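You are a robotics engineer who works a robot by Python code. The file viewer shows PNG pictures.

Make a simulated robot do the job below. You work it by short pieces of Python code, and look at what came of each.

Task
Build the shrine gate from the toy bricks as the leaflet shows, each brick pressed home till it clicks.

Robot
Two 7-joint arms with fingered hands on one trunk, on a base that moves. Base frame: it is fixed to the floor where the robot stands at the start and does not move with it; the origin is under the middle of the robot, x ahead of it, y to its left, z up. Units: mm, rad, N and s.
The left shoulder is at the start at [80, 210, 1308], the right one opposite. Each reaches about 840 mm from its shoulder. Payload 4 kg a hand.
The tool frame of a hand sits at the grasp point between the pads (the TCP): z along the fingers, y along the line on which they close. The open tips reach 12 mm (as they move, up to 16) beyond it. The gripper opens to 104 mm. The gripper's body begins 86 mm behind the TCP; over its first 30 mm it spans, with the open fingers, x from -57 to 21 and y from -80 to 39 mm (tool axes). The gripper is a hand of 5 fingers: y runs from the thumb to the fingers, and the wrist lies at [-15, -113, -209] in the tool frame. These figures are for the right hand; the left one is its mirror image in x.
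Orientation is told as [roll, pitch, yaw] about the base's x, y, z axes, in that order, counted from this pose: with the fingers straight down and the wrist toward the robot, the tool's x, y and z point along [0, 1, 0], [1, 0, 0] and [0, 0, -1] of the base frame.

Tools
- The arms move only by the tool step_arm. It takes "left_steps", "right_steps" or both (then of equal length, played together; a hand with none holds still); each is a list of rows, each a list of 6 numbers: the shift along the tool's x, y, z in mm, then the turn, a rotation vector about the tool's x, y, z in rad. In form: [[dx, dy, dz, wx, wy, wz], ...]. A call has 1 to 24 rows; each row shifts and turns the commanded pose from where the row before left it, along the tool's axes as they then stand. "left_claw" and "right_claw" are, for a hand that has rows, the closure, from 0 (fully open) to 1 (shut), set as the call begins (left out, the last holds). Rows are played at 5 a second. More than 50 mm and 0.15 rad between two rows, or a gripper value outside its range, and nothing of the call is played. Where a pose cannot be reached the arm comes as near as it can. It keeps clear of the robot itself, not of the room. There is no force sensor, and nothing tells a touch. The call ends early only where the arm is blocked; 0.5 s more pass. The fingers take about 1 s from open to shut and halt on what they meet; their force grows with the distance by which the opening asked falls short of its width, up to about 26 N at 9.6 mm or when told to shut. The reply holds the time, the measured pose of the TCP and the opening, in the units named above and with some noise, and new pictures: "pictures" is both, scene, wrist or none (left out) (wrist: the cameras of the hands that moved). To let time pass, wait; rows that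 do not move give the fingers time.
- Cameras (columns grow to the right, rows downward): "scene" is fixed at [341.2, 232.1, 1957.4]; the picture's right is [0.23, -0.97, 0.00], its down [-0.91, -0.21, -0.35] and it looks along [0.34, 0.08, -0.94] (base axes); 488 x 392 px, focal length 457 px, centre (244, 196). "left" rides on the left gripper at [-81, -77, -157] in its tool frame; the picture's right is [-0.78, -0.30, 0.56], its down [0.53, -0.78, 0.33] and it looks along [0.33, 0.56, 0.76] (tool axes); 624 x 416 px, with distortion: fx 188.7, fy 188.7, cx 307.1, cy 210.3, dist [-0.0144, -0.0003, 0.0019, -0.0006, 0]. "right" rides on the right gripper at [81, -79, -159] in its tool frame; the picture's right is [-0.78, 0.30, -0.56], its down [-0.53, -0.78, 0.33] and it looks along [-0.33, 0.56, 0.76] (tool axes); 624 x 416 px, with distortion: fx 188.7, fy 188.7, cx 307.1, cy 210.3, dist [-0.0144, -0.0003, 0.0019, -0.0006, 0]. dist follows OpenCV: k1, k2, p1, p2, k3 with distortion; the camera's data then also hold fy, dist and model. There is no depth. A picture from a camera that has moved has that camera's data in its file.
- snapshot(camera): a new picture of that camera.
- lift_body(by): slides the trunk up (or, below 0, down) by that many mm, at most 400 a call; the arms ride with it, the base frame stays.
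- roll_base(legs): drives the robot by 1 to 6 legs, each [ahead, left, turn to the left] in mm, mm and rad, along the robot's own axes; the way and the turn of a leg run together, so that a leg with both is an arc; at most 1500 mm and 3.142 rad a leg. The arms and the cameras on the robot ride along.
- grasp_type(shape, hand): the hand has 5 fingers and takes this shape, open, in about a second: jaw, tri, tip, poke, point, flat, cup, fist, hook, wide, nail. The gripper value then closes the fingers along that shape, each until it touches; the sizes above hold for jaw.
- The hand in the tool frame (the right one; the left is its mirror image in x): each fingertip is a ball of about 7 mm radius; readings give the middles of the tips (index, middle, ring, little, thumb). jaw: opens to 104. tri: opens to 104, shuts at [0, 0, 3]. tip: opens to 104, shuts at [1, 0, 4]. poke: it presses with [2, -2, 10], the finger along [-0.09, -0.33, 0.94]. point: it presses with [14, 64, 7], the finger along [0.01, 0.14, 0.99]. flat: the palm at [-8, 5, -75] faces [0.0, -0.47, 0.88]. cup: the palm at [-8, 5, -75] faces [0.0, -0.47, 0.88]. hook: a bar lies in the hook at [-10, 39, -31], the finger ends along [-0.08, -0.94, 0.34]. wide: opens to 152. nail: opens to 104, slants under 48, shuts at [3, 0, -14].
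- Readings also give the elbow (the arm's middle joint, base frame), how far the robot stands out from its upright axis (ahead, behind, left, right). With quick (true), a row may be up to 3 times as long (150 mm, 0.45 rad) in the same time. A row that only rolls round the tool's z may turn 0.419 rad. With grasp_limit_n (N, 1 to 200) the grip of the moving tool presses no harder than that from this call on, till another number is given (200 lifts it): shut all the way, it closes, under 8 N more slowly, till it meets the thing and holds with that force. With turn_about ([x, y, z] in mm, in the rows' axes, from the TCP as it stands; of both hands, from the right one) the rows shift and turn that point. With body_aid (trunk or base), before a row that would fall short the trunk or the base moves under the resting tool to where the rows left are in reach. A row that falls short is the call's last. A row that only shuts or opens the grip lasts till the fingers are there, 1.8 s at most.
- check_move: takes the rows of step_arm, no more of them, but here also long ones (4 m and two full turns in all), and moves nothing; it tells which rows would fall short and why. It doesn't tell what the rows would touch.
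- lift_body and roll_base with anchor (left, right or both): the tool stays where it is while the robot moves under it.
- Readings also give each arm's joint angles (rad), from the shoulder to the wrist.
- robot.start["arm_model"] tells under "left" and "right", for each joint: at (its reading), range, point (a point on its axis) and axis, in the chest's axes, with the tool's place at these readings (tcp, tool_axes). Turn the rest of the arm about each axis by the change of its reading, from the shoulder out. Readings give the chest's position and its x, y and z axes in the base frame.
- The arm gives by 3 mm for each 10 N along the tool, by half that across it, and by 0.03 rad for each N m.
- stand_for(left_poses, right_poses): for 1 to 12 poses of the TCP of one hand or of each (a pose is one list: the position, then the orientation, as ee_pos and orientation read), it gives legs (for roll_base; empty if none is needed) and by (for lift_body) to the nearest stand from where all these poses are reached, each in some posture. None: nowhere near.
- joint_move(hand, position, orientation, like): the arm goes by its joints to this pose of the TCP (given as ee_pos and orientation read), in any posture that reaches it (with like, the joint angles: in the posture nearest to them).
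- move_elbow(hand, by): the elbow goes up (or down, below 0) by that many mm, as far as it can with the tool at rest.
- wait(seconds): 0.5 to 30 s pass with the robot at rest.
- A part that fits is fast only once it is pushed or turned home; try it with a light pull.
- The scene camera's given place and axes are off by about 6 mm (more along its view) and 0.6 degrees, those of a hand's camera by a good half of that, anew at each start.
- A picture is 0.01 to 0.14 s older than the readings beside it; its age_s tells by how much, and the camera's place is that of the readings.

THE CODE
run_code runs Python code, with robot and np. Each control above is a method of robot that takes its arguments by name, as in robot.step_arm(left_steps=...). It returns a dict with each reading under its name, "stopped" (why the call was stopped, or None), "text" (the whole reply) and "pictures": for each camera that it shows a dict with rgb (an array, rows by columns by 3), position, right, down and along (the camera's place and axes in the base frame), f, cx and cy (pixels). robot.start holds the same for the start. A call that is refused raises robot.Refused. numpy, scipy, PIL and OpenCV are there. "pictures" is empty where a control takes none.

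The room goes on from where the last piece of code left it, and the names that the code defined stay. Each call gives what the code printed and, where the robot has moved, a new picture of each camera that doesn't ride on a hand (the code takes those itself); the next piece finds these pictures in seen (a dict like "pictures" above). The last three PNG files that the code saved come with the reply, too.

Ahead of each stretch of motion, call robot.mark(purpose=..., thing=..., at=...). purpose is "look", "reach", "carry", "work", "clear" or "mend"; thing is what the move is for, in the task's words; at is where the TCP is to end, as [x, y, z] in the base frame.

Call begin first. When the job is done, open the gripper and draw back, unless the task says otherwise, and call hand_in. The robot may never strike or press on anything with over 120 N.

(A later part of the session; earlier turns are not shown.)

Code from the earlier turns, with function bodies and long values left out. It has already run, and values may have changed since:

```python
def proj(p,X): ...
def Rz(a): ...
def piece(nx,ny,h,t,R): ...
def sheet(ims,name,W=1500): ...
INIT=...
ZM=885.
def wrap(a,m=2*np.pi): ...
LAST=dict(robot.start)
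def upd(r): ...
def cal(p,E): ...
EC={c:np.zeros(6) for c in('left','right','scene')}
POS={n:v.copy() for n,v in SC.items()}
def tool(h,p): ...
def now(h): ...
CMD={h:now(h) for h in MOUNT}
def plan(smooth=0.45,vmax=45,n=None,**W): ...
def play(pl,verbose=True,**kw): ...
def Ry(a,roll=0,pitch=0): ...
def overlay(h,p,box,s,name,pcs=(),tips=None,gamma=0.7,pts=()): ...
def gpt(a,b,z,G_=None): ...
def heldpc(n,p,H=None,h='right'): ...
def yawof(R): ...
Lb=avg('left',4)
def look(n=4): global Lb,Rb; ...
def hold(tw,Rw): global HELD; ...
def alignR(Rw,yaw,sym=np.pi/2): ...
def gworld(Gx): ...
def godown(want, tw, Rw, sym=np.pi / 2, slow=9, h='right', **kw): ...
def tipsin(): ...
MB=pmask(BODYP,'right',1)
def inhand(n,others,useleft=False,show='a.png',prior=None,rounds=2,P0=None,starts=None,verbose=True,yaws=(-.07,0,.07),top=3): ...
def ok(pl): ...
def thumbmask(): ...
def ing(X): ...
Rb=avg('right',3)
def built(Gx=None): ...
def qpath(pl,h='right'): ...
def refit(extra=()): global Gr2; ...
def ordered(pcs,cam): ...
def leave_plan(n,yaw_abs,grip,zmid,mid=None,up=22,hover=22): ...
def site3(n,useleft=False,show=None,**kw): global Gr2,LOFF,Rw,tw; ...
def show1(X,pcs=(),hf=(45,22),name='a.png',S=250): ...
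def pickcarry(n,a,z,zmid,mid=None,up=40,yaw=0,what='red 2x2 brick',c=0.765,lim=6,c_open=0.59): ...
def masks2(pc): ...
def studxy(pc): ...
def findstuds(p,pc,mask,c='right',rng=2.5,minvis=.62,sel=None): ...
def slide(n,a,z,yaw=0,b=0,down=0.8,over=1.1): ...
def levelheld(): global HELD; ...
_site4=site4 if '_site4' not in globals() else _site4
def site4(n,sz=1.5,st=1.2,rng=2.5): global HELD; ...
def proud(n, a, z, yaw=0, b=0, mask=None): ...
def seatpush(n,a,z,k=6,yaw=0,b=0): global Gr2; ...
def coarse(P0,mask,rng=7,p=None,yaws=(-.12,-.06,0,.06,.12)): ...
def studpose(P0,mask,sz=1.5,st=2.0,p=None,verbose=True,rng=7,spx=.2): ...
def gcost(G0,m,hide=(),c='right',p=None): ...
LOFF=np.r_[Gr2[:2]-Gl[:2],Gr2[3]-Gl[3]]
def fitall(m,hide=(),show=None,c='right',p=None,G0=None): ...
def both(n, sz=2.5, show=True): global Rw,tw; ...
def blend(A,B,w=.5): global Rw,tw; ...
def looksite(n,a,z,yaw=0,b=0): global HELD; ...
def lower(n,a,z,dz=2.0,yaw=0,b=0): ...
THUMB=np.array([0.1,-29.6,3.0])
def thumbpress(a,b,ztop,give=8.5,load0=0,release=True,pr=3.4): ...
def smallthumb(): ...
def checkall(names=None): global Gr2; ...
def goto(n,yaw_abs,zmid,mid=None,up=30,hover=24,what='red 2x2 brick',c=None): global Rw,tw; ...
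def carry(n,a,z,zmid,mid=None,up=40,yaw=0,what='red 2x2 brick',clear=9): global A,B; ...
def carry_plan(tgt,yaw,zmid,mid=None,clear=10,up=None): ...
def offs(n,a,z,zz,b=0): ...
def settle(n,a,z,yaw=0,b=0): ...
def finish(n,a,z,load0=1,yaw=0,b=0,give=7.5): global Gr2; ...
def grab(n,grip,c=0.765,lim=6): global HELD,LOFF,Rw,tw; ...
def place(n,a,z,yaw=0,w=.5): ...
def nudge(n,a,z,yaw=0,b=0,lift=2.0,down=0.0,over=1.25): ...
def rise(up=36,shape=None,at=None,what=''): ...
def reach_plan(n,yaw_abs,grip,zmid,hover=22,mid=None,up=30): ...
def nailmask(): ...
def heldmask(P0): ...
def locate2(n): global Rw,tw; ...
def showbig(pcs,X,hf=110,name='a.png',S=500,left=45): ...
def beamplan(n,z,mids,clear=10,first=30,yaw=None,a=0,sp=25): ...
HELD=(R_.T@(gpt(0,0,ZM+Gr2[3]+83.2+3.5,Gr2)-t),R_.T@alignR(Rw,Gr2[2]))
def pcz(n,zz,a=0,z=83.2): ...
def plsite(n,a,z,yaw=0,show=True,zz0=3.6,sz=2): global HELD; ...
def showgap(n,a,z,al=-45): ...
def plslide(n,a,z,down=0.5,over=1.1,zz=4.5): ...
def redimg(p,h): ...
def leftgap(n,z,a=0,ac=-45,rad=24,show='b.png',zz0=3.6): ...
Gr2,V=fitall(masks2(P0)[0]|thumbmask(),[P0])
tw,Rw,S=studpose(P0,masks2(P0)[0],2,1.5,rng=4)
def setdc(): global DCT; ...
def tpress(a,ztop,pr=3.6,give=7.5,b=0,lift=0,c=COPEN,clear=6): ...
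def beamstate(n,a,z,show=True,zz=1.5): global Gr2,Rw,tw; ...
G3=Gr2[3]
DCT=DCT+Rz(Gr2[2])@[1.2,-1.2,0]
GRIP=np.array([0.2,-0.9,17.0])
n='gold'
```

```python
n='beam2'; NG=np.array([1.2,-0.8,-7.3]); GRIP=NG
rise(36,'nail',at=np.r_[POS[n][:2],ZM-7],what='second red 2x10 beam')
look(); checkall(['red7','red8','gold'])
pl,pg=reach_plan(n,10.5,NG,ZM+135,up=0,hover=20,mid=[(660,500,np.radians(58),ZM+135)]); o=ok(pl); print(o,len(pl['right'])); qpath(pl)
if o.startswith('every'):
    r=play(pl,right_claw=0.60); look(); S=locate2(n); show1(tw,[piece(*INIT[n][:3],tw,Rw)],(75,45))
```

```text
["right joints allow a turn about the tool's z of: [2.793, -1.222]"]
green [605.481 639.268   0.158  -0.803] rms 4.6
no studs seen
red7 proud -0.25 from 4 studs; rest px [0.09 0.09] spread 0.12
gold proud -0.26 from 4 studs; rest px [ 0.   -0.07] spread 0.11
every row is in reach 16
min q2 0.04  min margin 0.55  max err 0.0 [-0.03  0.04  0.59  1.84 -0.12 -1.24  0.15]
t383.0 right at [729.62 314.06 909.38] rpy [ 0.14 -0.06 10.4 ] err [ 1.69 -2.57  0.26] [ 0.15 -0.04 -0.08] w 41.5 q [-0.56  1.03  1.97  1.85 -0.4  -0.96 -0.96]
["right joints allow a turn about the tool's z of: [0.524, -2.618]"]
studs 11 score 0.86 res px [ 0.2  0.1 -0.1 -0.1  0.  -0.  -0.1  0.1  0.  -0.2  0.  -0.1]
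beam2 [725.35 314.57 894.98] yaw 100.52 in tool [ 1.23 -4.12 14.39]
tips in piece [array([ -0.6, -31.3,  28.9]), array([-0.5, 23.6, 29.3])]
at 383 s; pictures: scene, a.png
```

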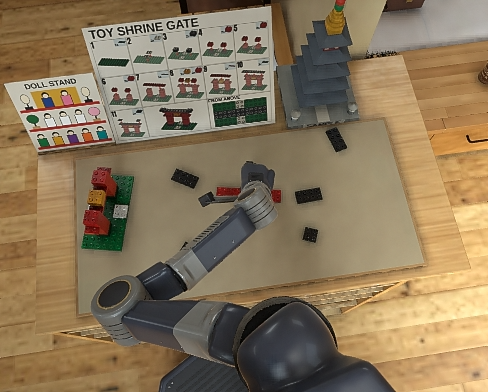

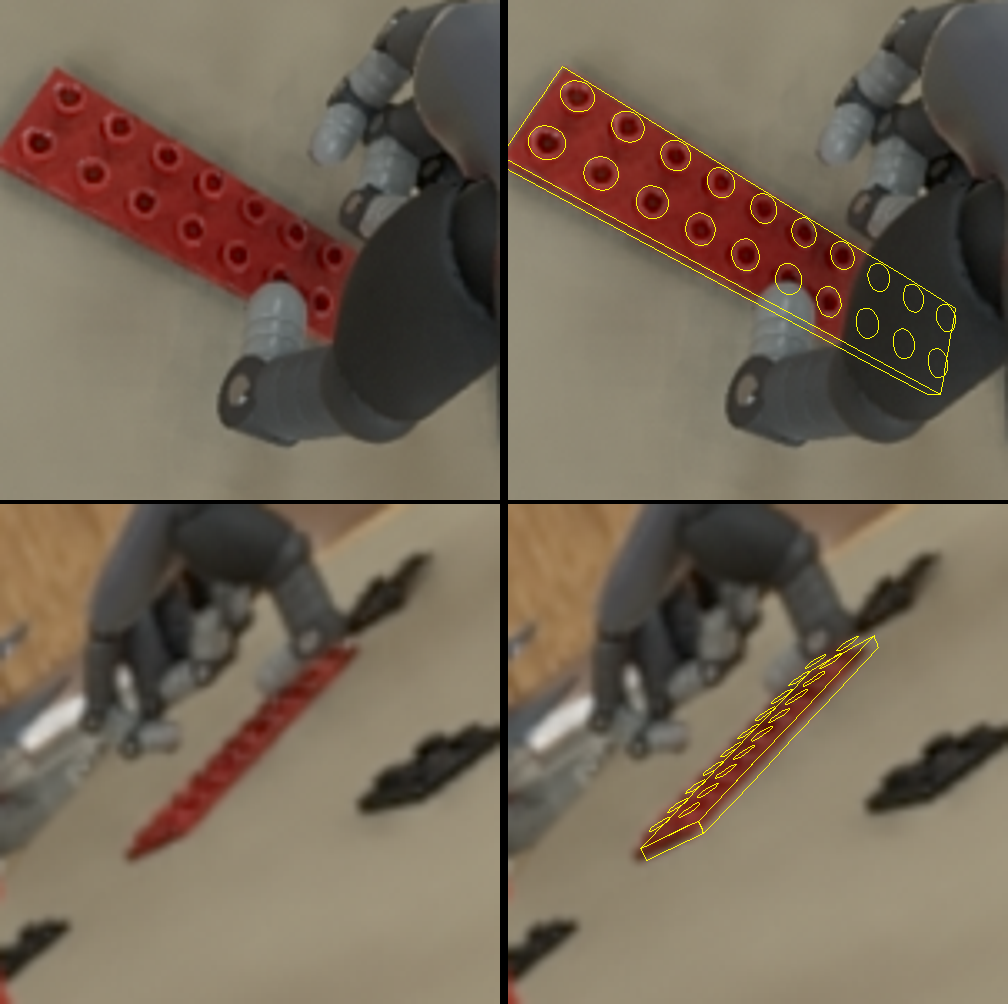

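```python
def nailgrab(n,ng,lim=4,c=0.785,sym=np.pi,what='',at=None,lift=(3,8,15,24),hf=(75,45)):
    global tw,Rw
    r=godown(ng,tw,Rw,sym=sym,verbose=False); print(r['right_fingertips'])
    look(); P0=piece(*INIT[n][:3],tw,Rw); t,R=tool('right',Rb)
    if INIT[n][0]>2: tw,Rw,S=studpose(P0,heldmask(P0),1.5,.1,rng=4)
    else: tw,Rw,S=studpose(P0,heldmask(P0),0.8,.1,rng=4)
    hold(tw,Rw); print('in tool',HELD[0].round(2),'studs',len(S))
    e=HELD[0]-ng
    if np.abs(e).max()>3: print('OFF'); show1(tw,[piece(*INIT[n][:3],tw,Rw)],hf); return False
    p,R=CMD['right']; p1=p+R@[e[0]*.8,0,np.clip(e[2],-1,1.5)]
    r=play({'right':[(p1,R)]*3},right_claw=c,grasp_limit_n=lim); print(r['right_fingertips'])
    robot.mark(purpose='carry',thing=what,at=np.round(at).tolist())
    r=play({'right':[(p1+[0,0,z],R) for z in lift]}); print(r['right_fingertips'])
    HELD_=(np.array([ng[0],-1.5,-5]),HELD[1]); look(); P0=heldpc(n,Rb,HELD_); tw,Rw,S=studpose(P0,heldmask(P0),3,6,rng=6); hold(tw,Rw)
    print(tw.round(2),np.degrees(yawof(Rw)).round(2),'tilt in tool x,y',np.degrees(HELD[1][:2,2]).round(1),'in tool',HELD[0].round(2)); tipsin()
    show1(tw,[piece(*INIT[n][:3],tw,Rw)],hf); return True
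nailgrab(n,NG,what='second red 2x10 beam',at=gpt(0,0,ZM+108.8-4,Gr2))
```

```text
["right joints allow a turn about the tool's z of: [0.698, -2.618]"]
[[0.8, 27.2, -14.5], [-9.4, -3.5, -47.1], [-25.4, -6.7, -54.7], [-35.8, -8.1, -62.6], [0.8, -27.7, -14.9]]
studs 10 score 0.87 res px [ 0.1 -0.1 -0.2  0.   0.   0.1  0.2 -0.1  0.1  0.1  0.  -0. ]
in tool [ 0.62 -0.35 -6.46] studs 10
t385.7 right at [723.78 313.91 888.81] rpy [ 0.17 -0.12 10.43] err [-0.98 -1.74  2.23] [ 0.19 -0.08 -0.17] w 27.6 q [-0.58  1.    2.02  1.82 -0.34 -0.91 -0.97]
["right joints allow a turn about the tool's z of: [0.698, -2.618]"]
[[2.1, 20.6, -15.2], [-9.4, -4.7, -52.7], [-25.5, -7.1, -58.8], [-35.3, -8.1, -65.6], [1.0, -22.4, -15.3]]
t386.9 right at [725.63 315.68 910.37] rpy [ 0.19 -0.17 10.43] err [ 0.87  0.03 -0.22] [ 0.22 -0.14 -0.17] w 27.3 q [-0.57  1.03  1.98  1.87 -0.39 -0.96 -0.96]
["right joints allow a turn about the tool's z of: [0.524, -2.443]"]
[[2.9, 20.3, -13.8], [-9.4, -4.1, -53.6], [-25.0, -6.3, -61.3], [-36.3, -6.6, -67.6], [1.0, -22.4, -15.3]]
studs 10 score 0.86 res px [-0.1  0.1 -0.  -0.  -0.   0.   0.2 -0.1 -0.   0.  -0.  -0. ]
[724.58 316.36 916.43] 100.68 tilt in tool x,y [ 3.7 -0.1] in tool [ 0.88 -0.88 -6.06]
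tips in piece [array([  1.4, -21.2,   7.8]), array([-0.4, 21.5,  9.3])]
at 387 s; pictures: scene, a.png
```

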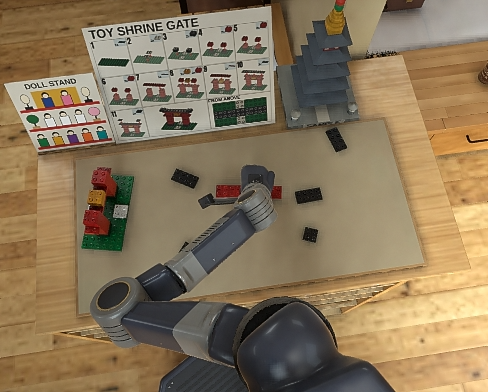

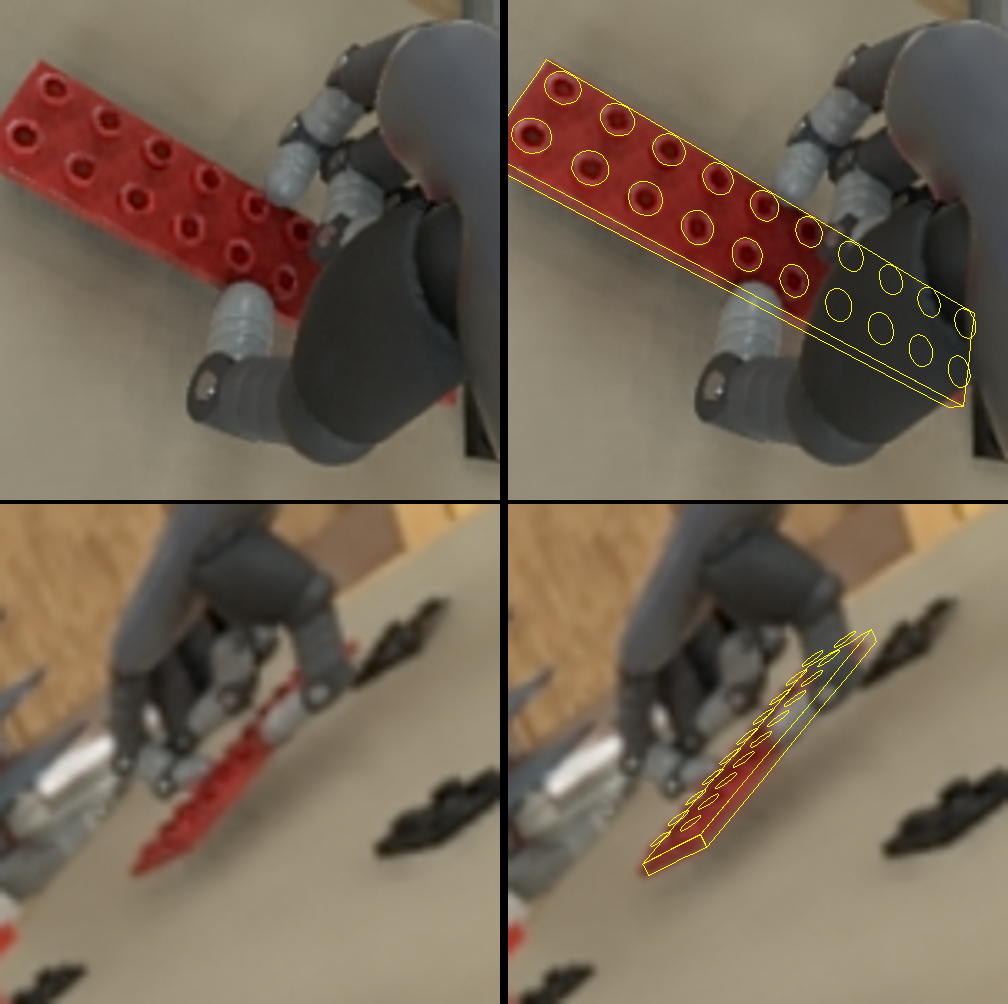

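```python
pl,hv=beamplan(n,108.8,[(715,345,70,18),(672,470,145,55),(632,565,152,85)],clear=22,sp=30)
o=ok(pl); print(o,len(pl['right']),hv); qpath(pl)
if o.startswith('every'):
    r=play(pl); print(r['right_fingertips'])
    look(); overlay('right',Rb,(100,60,460,340),3.3,'b.png',[heldpc(n,Rb)])
```

```text
every row is in reach 18 [ 607.41340464  642.07589798 1025.64682449]
min q2 0.19  min margin 0.45  max err 0.0 [-0.68  1.36  1.57  1.34 -0.72 -1.48 -1.53]
t391.0 right at [ 608.46  642.3  1027.79] rpy [-0.19 -0.31 98.76] err [1.04 0.22 2.14] [ 0.33 -0.15 -0.07] w 27.2 q [-0.68  1.26  1.44  1.36 -0.59 -1.55 -1.46]
["right joints allow a turn about the tool's z of: [2.967, -1.396]"]
[[2.9, 20.3, -13.8], [-9.4, -4.1, -53.6], [-25.0, -6.3, -61.3], [-36.3, -6.6, -67.6], [1.0, -22.4, -15.3]]
at 391 s; pictures: scene, b.png
```

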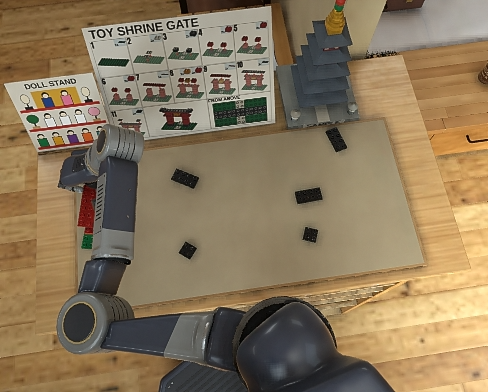

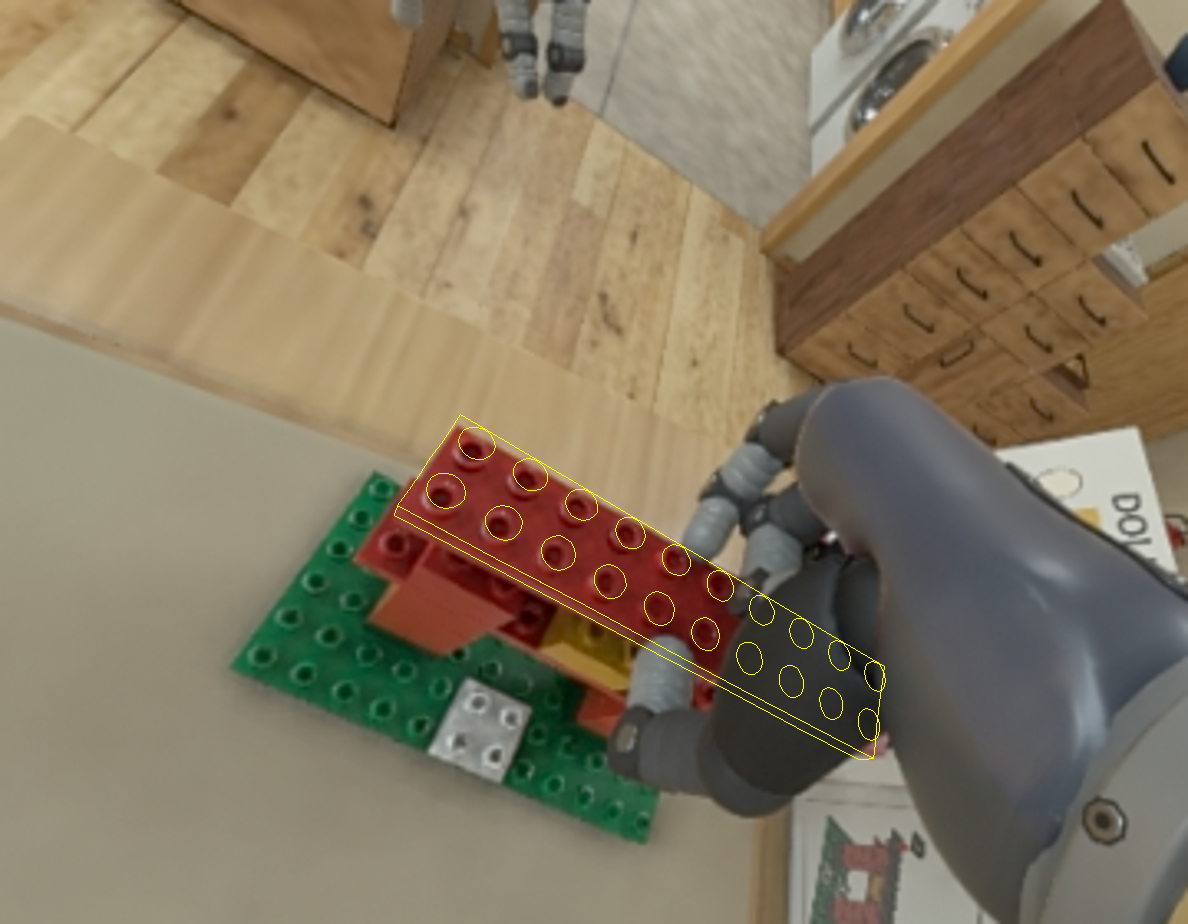

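```python
S=_site4(n,3,6,6); A,B=both(n,sz=3,show=False)
for t_,R_ in (A,B): print([ing(t_+R_@[s,0,0]) for s in (-60.8,60.8)])
showbig([piece(*INIT[n][:3],*A),piece(*INIT[n][:3],*B)|{'col':(0,255,255)}],tw)
```

```text
studs 10 score 0.86 res px [-0.1 -0.1  0.1  0.2  0.1  0.  -0.3 -0.1  0.1  0.   0.  -0.1]
green [605.36  641.181   0.159  -0.287] | piece [  2.5    0.26 137.93] yaw 0.11 tilt a,b [-7.5 -0.2] in tool [ 0.72 -0.32 -5.27]
studs 10 score 0.86 res px [-0.6  0.5  0.1  0.   0.1 -0.1 -0.1 -0.   0.1 -0.1 -0.  -0.1]
green [605.336 641.122   0.159  -0.051] | piece [  2.59   0.3  138.26] yaw -0.03 tilt a,b [-8.4 -0.7] in tool [ 0.65 -0.34 -5.84]
   outline: [  2.64   0.4  137.35] yaw -0.15 tilt a,b [-8.  -0.4]
[array([ 62.73,   0.21, 147.21]), array([-57.55,   0.39, 129.32])]
[array([ 62.85,   0.21, 145.84]), array([-57.56,   0.59, 128.87])]
at 391 s; pictures: a.png
```

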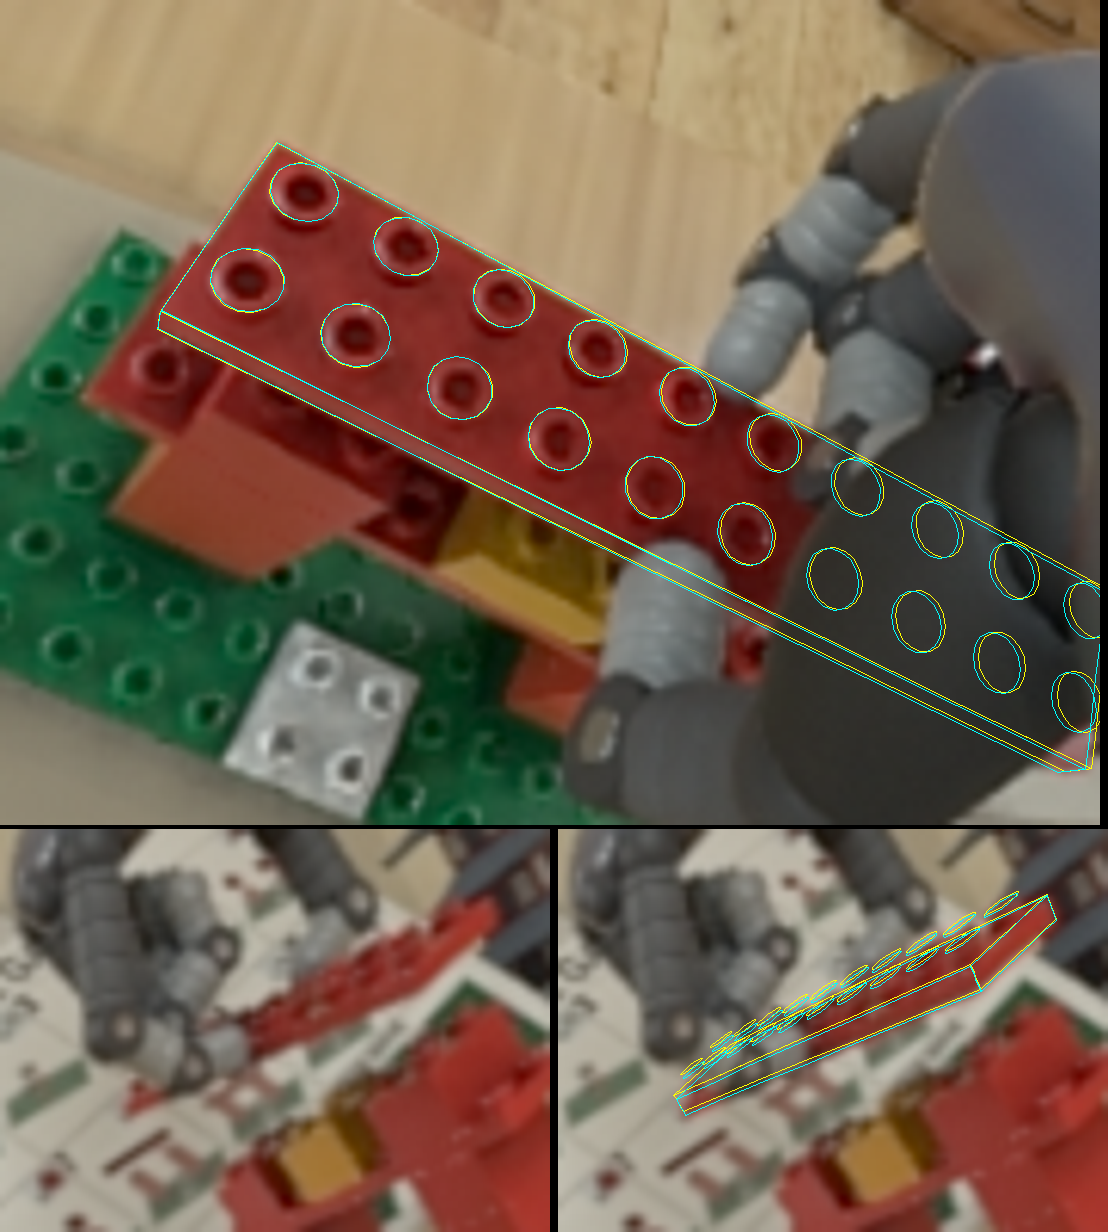

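```python
def swingdown(n,a,z,L,dz=2.6):
    global HELD
    piv=tw+Rw[:,2]*6; e=Rz(Gr2[2]); nrm=e.T@Rw[:,2]; th=np.arcsin(nrm[0]); sg=np.sign(th)
    P=lambda t_: gpt(a+sg*L*(1-np.cos(t_))+6*np.sin(t_),0,ZM+Gr2[3]+z+4.0+L*abs(np.sin(t_))+6,Gr2)
    p,R=CMD['right']; dy=-wrap(yawof(Rw)-Gr2[2],np.pi/2); Rn=Rz(dy)@R; a_=now('right')[0]; off=p-piv+(Rz(dy)@(a_-piv)-(a_-piv))
    end=P(0)+[0,0,dz-4.0]; W=[]
    if piv[2]-P(th)[2]>6: W.append((P(th)+[0,0,4]+off,Rn,7))
    W+=[(P(th*.9)+off,Rn,5),(P(th*.4)+off,Rn,4),(end+off,Rn,3)]
    r=play(plan(right=W,smooth=0.3)); print(r['right_fingertips'])
    t,R_=now('right'); HELD=(R_.T@(gpt(a,0,ZM+Gr2[3]+z+3.8,Gr2)-t),R_.T@alignR(Rw,Gr2[2]))
    plsite(n,a,z); print('hand',ing(tool('right',Rb)[0]))
blend(A,B,.5); swingdown(n,0,108.8,60.8)
```

```text
t392.6 right at [ 606.04  641.2  1002.26] rpy [-0.25 -0.37 98.6 ] err [ 0.32 -0.32  2.96] [ 0.4  -0.19 -0.32] w 27.5 q [-0.69  1.22  1.49  1.34 -0.56 -1.5  -1.49]
["right joints allow a turn about the tool's z of: [2.967, -1.396]"]
[[2.9, 20.3, -13.8], [-9.4, -4.1, -53.6], [-25.0, -6.3, -61.3], [-36.3, -6.6, -67.6], [1.0, -22.4, -15.3]]
studs 10 score 0.86 res px [ 1.1  1.  -0.2 -0.1  0.1  0.  -0.  -0.1 -0.2  0.   0.1  0. ]
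green [605.053 641.083   0.158  -0.773] | piece [ -0.49  -0.37 113.01] yaw 0.33 tilt a,b [0.7 0.2] in tool [ 1.46 -0.3  -5.39]
   proud 4.2 if 2.8 proud: [0.27 0.4 ] if 4.5 proud: [-0.65 -0.53]
hand [  0.99  -0.04 107.62]
at 393 s; pictures: scene, a.png
```

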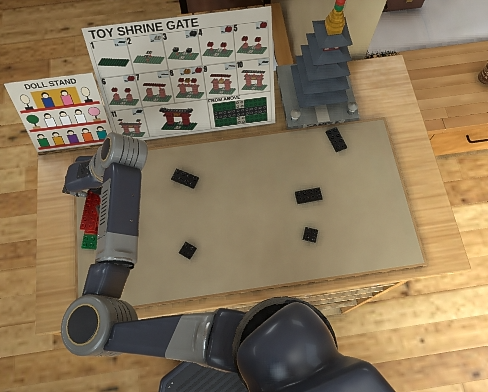

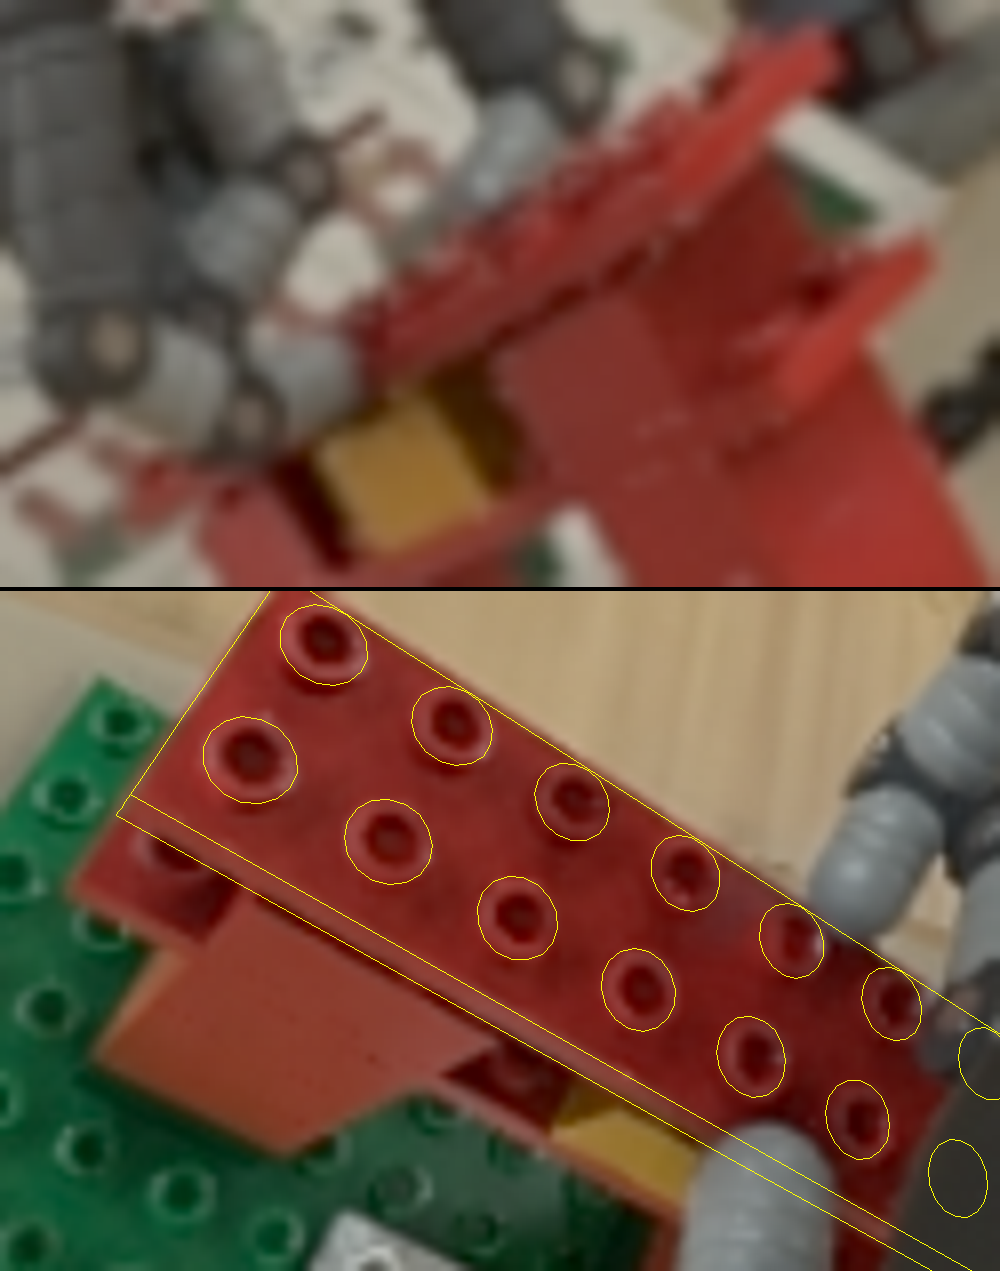

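```python
def letgo(n,a,z,ease=(0,0,0),dyaw=0,up=33,at=None,what='',load=3):
    global Gr2,tw,Rw
    p,R=CMD['right']
    if np.any(ease):
        e=Rz(Gr2[2])@np.array(ease,float); R=Rz(dyaw)@R; r=play({'right':[(p+e*f,R) for f in (.5,1)]},verbose=False); p=p+e
    robot.mark(purpose='work',thing=what,at=np.round(at).tolist())
    rows=[(p+[0,0,z_],R) for z_ in (load/3,load*2/3,load,load+9,load+21,up)]
    r=play({'right':rows},right_claw=0.60,grasp_limit_n=200); print(r['right_fingertips'])
    r=upd(robot.grasp_type(shape='tri',hand='right'))
    restate(n,a,z)
def restate(n,a,z):
    global Gr2,tw,Rw,G3
    look(); mk=lambda:piece(*INIT[n][:3],gpt(a,0,ZM+Gr2[3]+z+3.5,Gr2),Rz(Gr2[2])); P0=mk()
    Gr2,V=fitall(masks2(P0)[0]|thumbmask(),[P0]); P0=mk()
    tw,Rw,S=studpose(P0,masks2(P0)[0],2 if INIT[n][0]>4 else 1,1.5,rng=4)
    print(Gr2.round(3),ing(tw),'yaw %.2f'%np.degrees(wrap(yawof(Rw)-Gr2[2],np.pi/2)),'tilt a,b',np.degrees(Rz(-Gr2[2])@Rw[:,2])[:2].round(1),[offs(n,a,z,zz).round(2) for zz in(2.8,4.5)])
    showgap(n,a,z); setdc(); G3=Gr2[3]
letgo(n,0,108.8,ease=(.55,.45,-1.0),dyaw=-0.003,at=gpt(-48,0,ZM+108.8+6.4+7,Gr2)-Ry(Gr2[2]+np.pi/2)@THUMB,what='press the second red 2x10 beam home')
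```

```text
["right joints allow a turn about the tool's z of: [2.967, -1.396]"]
t395.6 right at [ 606.63  641.59 1031.82] rpy [-0.22 -0.22 98.85] err [ 0.43 -0.46  0.52] [ 0.25 -0.19  0.1 ] w 42.0 q [-0.68  1.26  1.44  1.36 -0.59 -1.56 -1.46]
["right joints allow a turn about the tool's z of: [2.967, -1.396]"]
[[1.6, 28.2, -14.2], [-8.1, -4.6, -46.6], [-25.5, -7.1, -54.7], [-36.4, -8.8, -60.2], [0.3, -28.7, -14.4]]
studs 14 score 0.81 res px [-0.1 -0.   0.2 -0.   0.  -0.  -0.  -0.  -0.1  0.1 -0.1 -0. ]
[605.46  639.963   0.16   -0.751] [ -0.36  -0.58 113.64] yaw -0.11 tilt a,b [ 0.  -0.3] [array([0.55, 0.33]), array([-0.21, -0.43])]
at 398 s; pictures: scene, a.png
```

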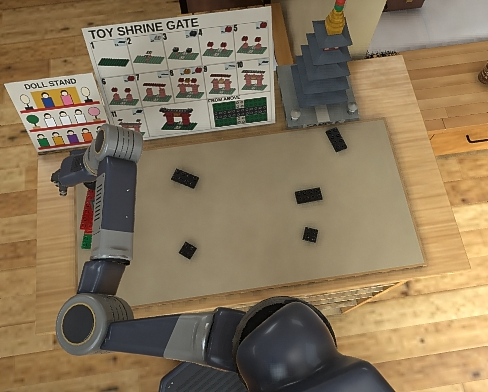

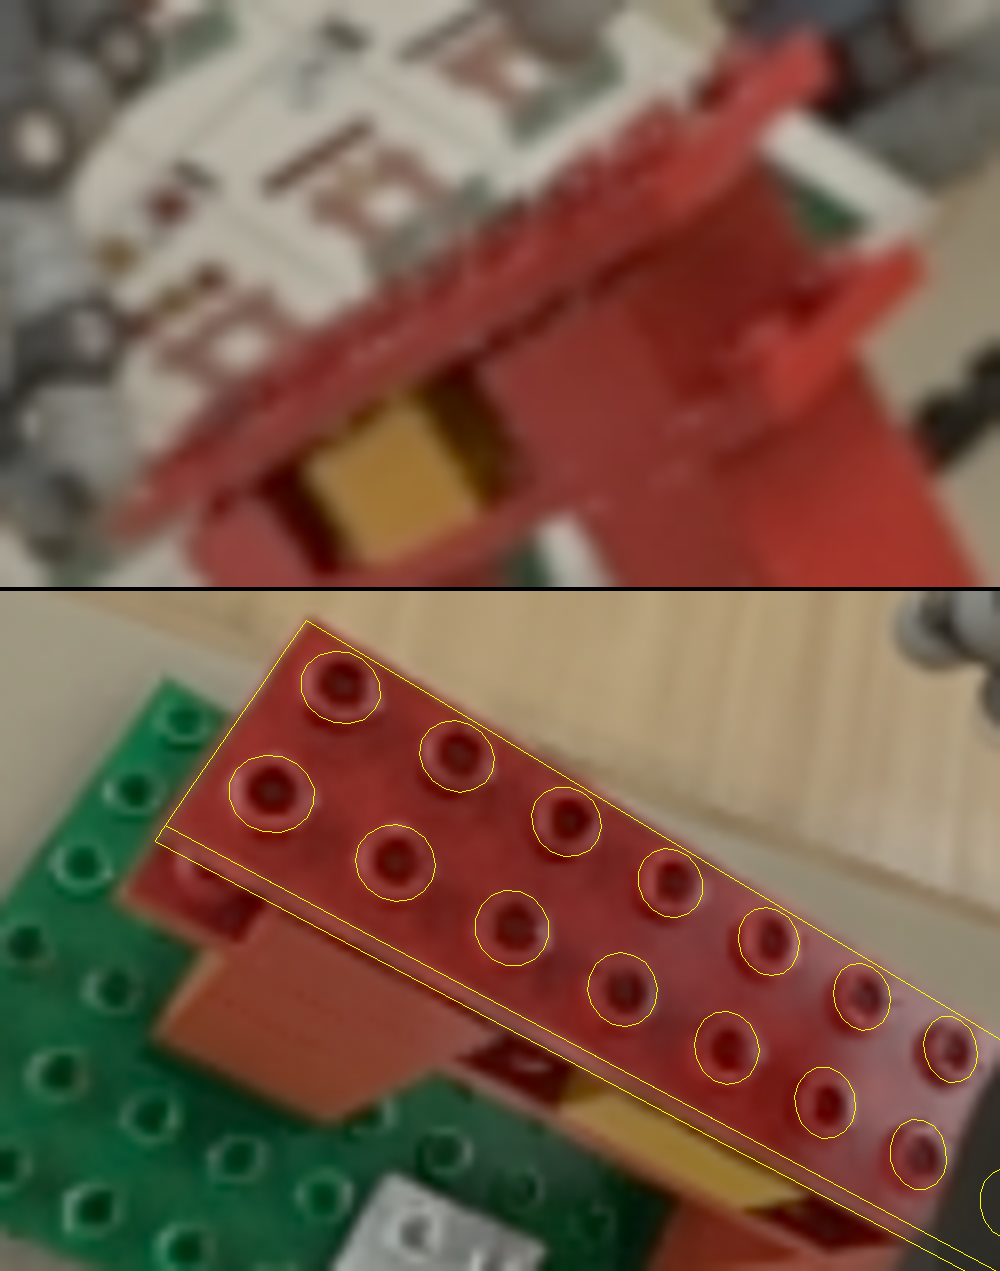

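```python
DCT=DCT+Rz(Gr2[2])@[1.2,-1.2,0]
r=tpress(-48,115.2,give=8); beamstate(n,0,108.8)
```

```text
t402.9 right at [ 554.28  660.98 1022.61] rpy [-0.35  0.21 98.7 ] err [-0.24  0.07 12.37] [-0.16 -0.38 -0.05] w 42.8 q [-0.84  1.25  1.47  1.41 -0.6  -1.48 -1.38]
["right joints allow a turn about the tool's z of: [2.967, -1.571]"]
[[7.7, 27.7, 4.1], [-8.8, 29.0, 4.4], [-24.9, -7.2, -56.1], [-36.1, -7.4, -62.3], [0.1, -27.8, 2.7]]
[605.812 639.293   0.157  -0.901] thumb [-47.73   1.67 125.5 ] over the seated top 10.3 give 11.9
beam2 proud near -0.50 far 2.96 from 5 studs -72.0 -40.0 rest px [ 0.04 -0.07] spread 0.27
at 403 s; pictures: scene, a.png
```

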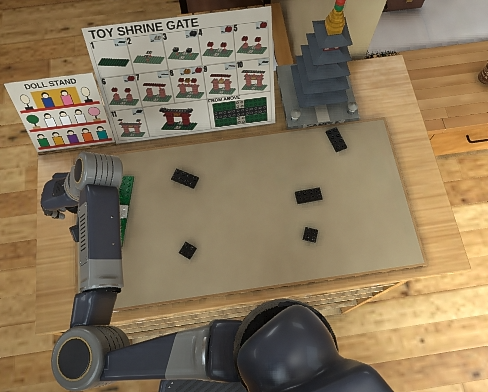

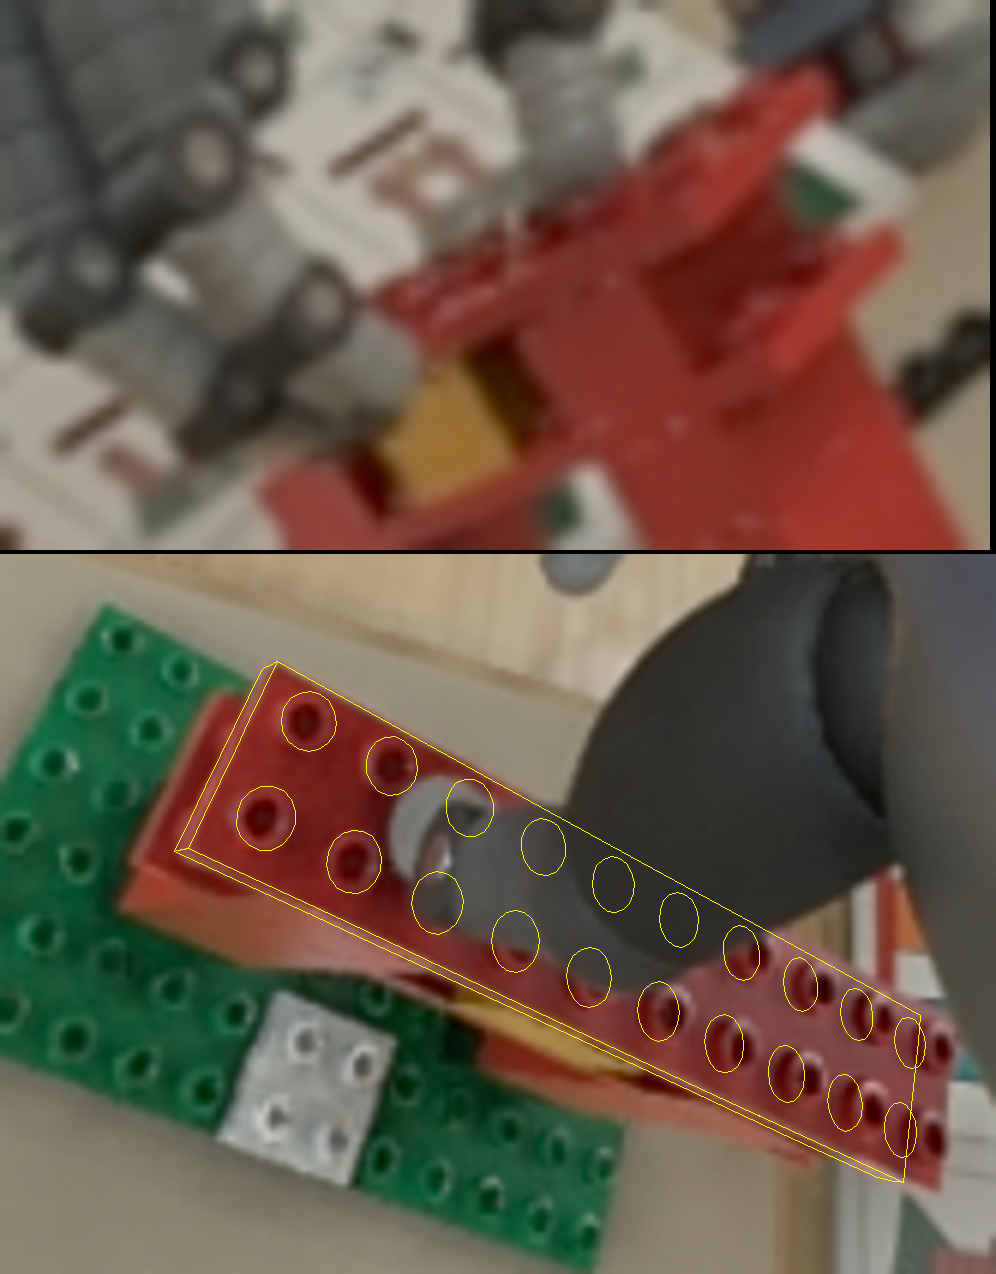

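```python
robot.mark(purpose='work',thing='press the second red 2x10 beam home',at=(gpt(48,0,ZM+108.8+6.4+7,Gr2)-Ry(Gr2[2]+np.pi/2)@THUMB).round().tolist())
DCT=DCT+Rz(Gr2[2])@[-1.2,-0.8,0]
r=tpress(48,115.2,pr=6.5,lift=1,clear=6,give=8.5); beamstate(n,0,108.8)
```

```text
t406.2 right at [ 649.62  673.27 1025.78] rpy [-0.65  0.86 98.4 ] err [ 1.01 -1.17 16.19] [-0.75 -0.77 -0.34] w 44.5 q [-0.51  1.3   1.41  1.06 -0.64 -1.44 -1.39]
["right joints allow a turn about the tool's z of: [2.443, -0.873]"]
[[7.7, 27.7, 4.1], [-8.8, 29.0, 4.4], [-24.9, -7.2, -56.1], [-36.1, -7.4, -62.3], [-1.8, -32.0, 1.9]]
[605.529 639.453   0.157  -1.048] thumb [ 50.32  -5.56 130.01] over the seated top 14.8 give 15.9
beam2 proud near -0.55 far 0.72 from 16 studs -72.0 40.0 rest px [ 0.09 -0.51] spread 0.57
at 406 s; pictures: scene, a.png
```

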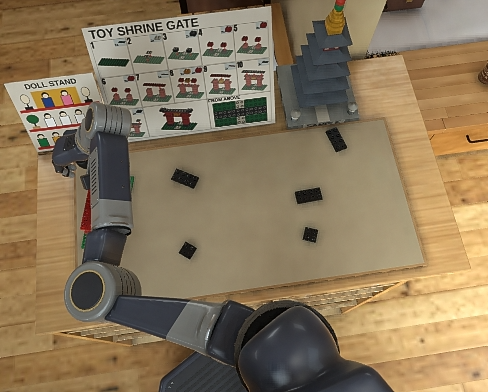

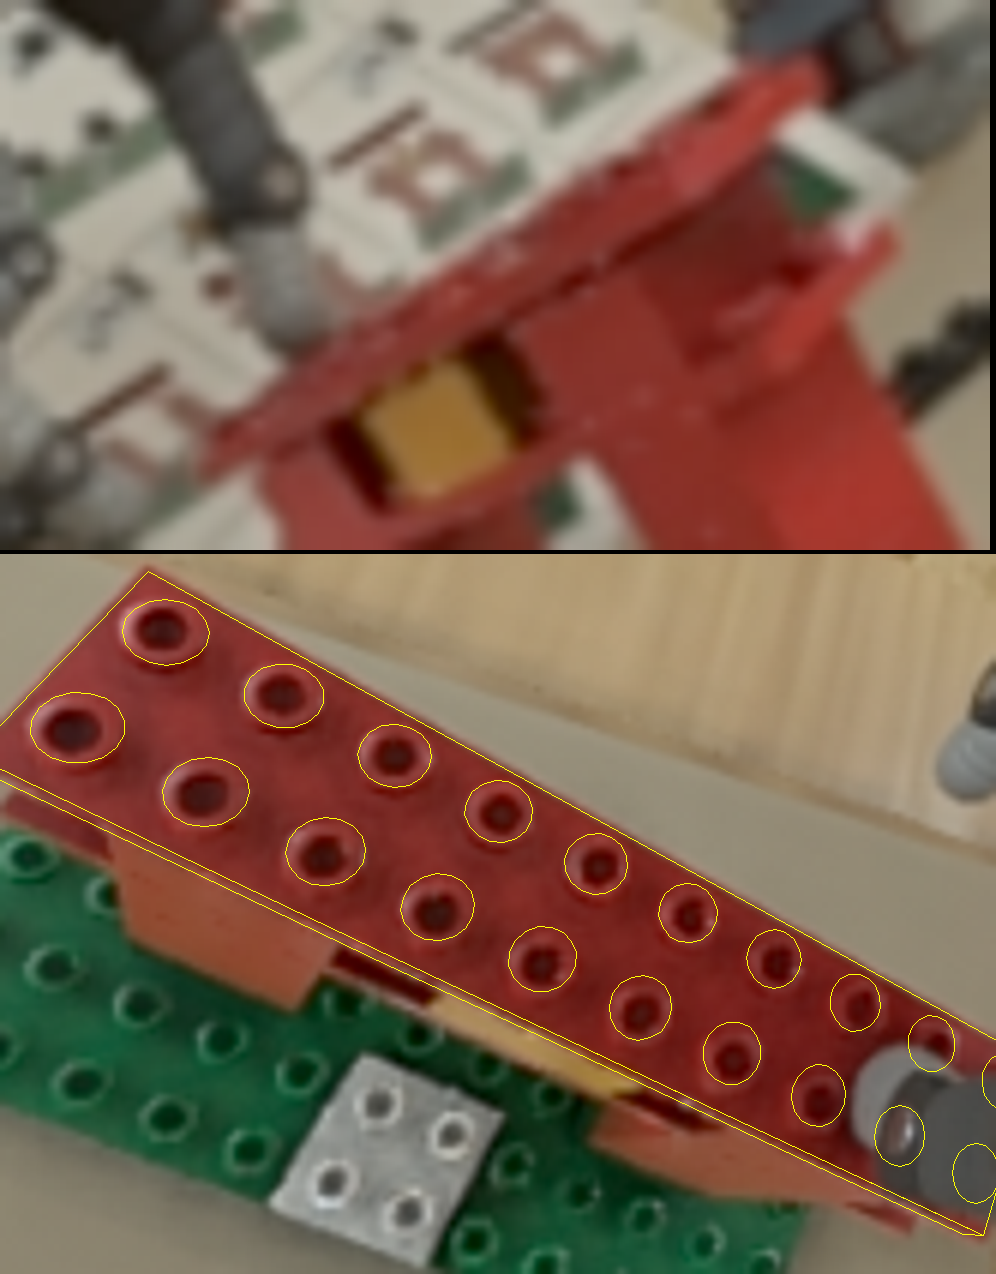

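```python
def pose_on(n,a,z,zz=1.5,mask=None,sz=3,st=8):
    P0=piece(*INIT[n][:3],gpt(a,0,ZM+Gr2[3]+z+zz,Gr2),Rz(Gr2[2])); m=smallthumb()|MB if mask is None else mask
    t_,R_,S=studpose(P0,m,sz,st,rng=3)
    print(ing(t_),'yaw %.2f'%np.degrees(wrap(yawof(R_)-Gr2[2],np.pi/2)),'tilt a,b',np.degrees(Rz(-Gr2[2])@R_[:,2])[:2].round(1))
    L=min(INIT[n][0]*8,64); print('corners proud',[(s,u,round(ing(t_+R_@[s,u,0])[2]-z,1)) for s in(-L,L) for u in(-16,16)])
    return t_,R_
look(10); t1,R1=pose_on(n,0,108.8)
t2,R2=inhand(n,[gworld(Gr2)]+ordered(built(),Rb['position']),useleft=True,P0=piece(*INIT[n][:3],t1,R1),starts=[(0,0,0)],yaws=(0,),show=None,verbose=False)
print('   outline:',ing(t2),'yaw %.2f'%np.degrees(wrap(yawof(R2)-Gr2[2],np.pi/2)),'tilt a,b',np.degrees(Rz(-Gr2[2])@R2[:,2])[:2].round(1))
p=dict(Lb); p['position']=p['position']+LOFF; u=proj(cal(p,EC['left']),gpt(-10,0,ZM+108,Gr2)).round().astype(int); box=(u[0]-42,u[1]-27,u[0]+42,u[1]+23)
sheet([overlay('left',p,box,13,None,[]),overlay('left',p,box,13,None,[piece(*INIT[n][:3],t1,R1)])],'a.png',W=1100)
overlay('right',Rb,(130,130,360,290),5.5,'b.png',[piece(*INIT[n][:3],t1,R1)],tips=LAST['right_fingertips'])
```

```text
studs 16 score 0.77 res px [ 0.1 -0.1 -0.   0.  -0.1  0.1  0.1  0.  -0.  -0.  -0.1  0. ]
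[  0.08  -0.27 111.27] yaw -0.19 tilt a,b [-0.1 -5. ]
corners proud [(-64, -16, np.float64(1.0)), (-64, 16, np.float64(3.8)), (64, -16, np.float64(1.2)), (64, 16, np.float64(3.9))]
   outline: [  0.12  -0.32 111.2 ] yaw -0.23 tilt a,b [-0.1 -4.7]
at 406 s; pictures: a.png, b.png
```

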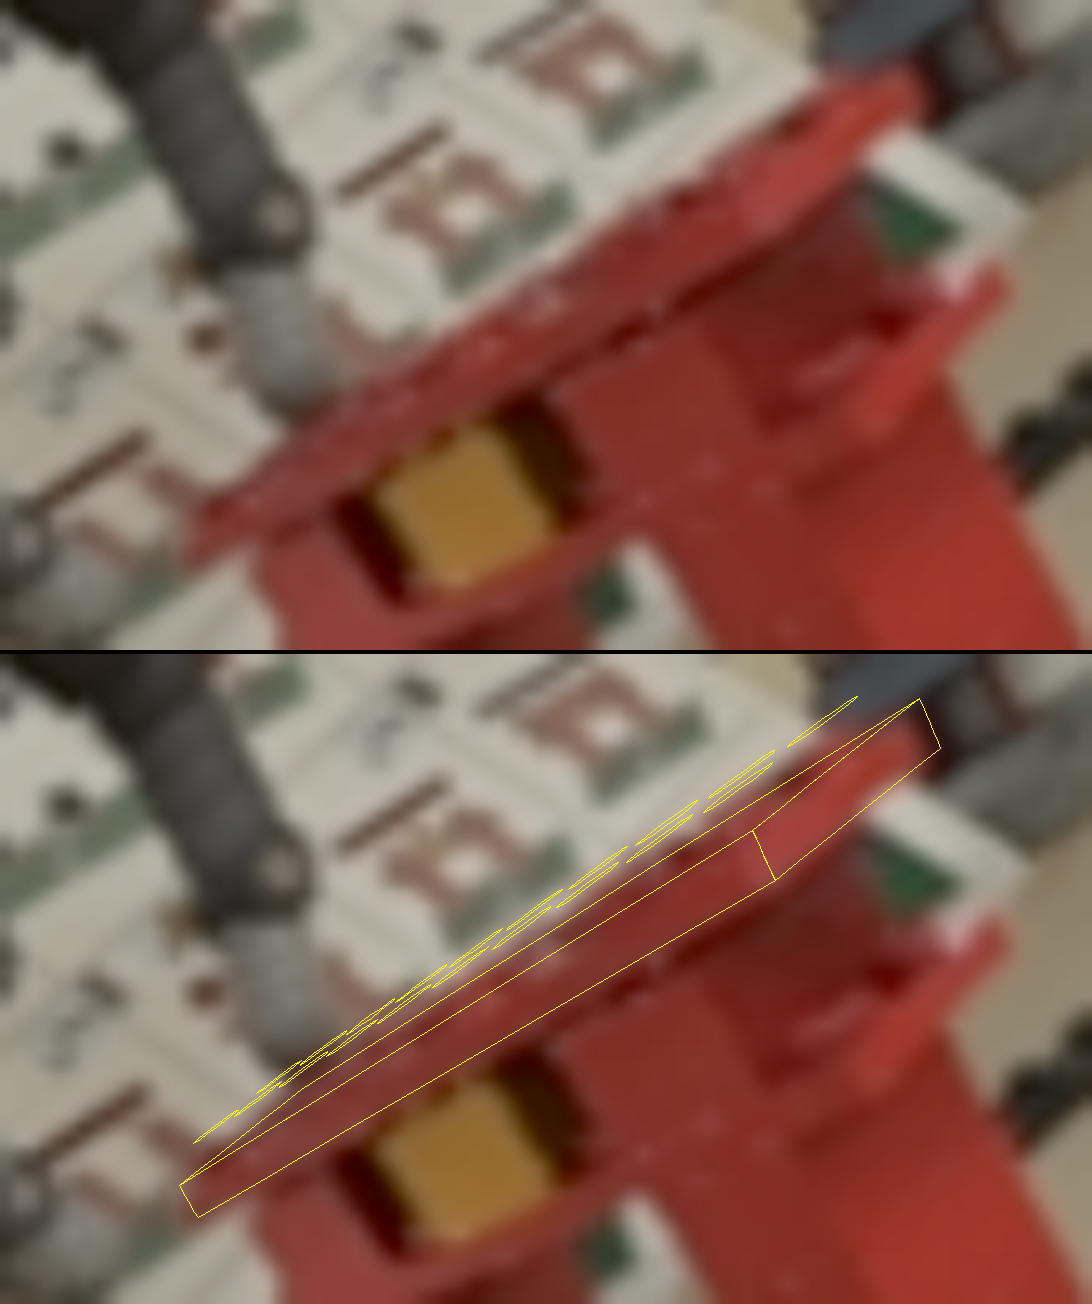

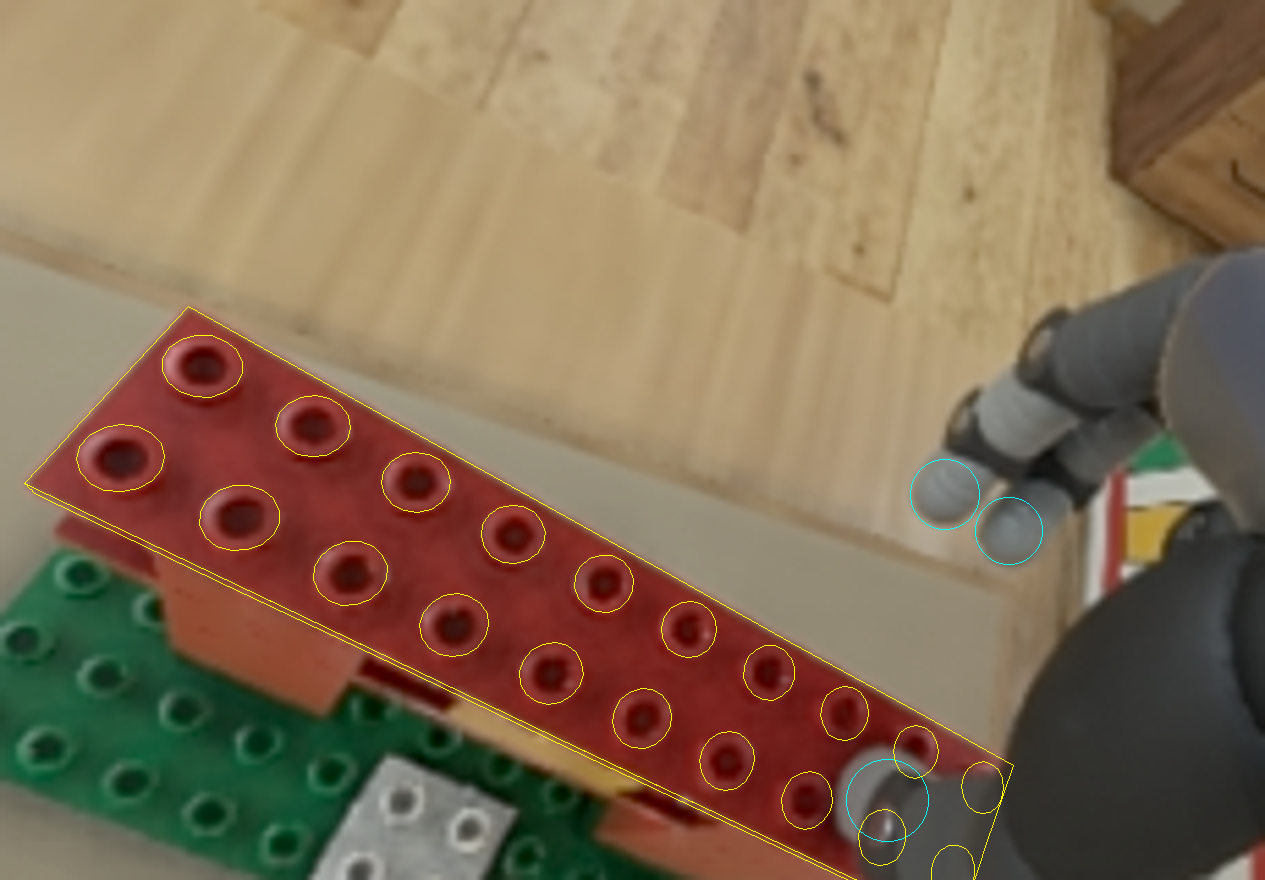

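```python
robot.mark(purpose='work',thing='press the second red 2x10 beam home',at=(gpt(0,5,ZM+108.8+6.4+7,Gr2)-Ry(Gr2[2]+np.pi/2)@THUMB).round().tolist())
DCT=DCT+Rz(Gr2[2])@[0,0.8,0]
r=tpress(0,115.2,pr=4,lift=1,clear=7,give=10.5,b=4); beamstate(n,0,108.8); t1,R1=pose_on(n,0,108.8)
```

```text
t408.9 right at [ 601.27  672.13 1022.52] rpy [-0.52  0.54 98.59] err [ 1.11  0.3  15.09] [-0.45 -0.6  -0.16] w 43.9 q [-0.67  1.27  1.43  1.23 -0.61 -1.46 -1.38]
["right joints allow a turn about the tool's z of: [2.618, -1.222]"]
[[7.7, 27.7, 4.1], [-8.8, 29.0, 4.4], [-24.9, -7.2, -56.1], [-36.1, -7.4, -62.3], [-0.6, -30.3, 1.5]]
[606.831 639.712   0.158  -1.47 ] thumb [ -0.02   2.57 127.37] over the seated top 12.2 give 15.2
beam2 proud near -0.93 far 0.76 from 11 studs -72.0 8.0 rest px [-0.09 -0.43] spread 0.43
studs 11 score 0.85 res px [ 0.  -0.1 -0.  -0.  -0.   0.   0.2 -0.1 -0.1  0.  -0.   0.2]
[ -0.43  -0.33 111.01] yaw -0.21 tilt a,b [ 0.1 -4.4]
corners proud [(-64, -16, np.float64(1.0)), (-64, 16, np.float64(3.5)), (64, -16, np.float64(0.9)), (64, 16, np.float64(3.4))]
at 409 s; pictures: scene, a.png
```

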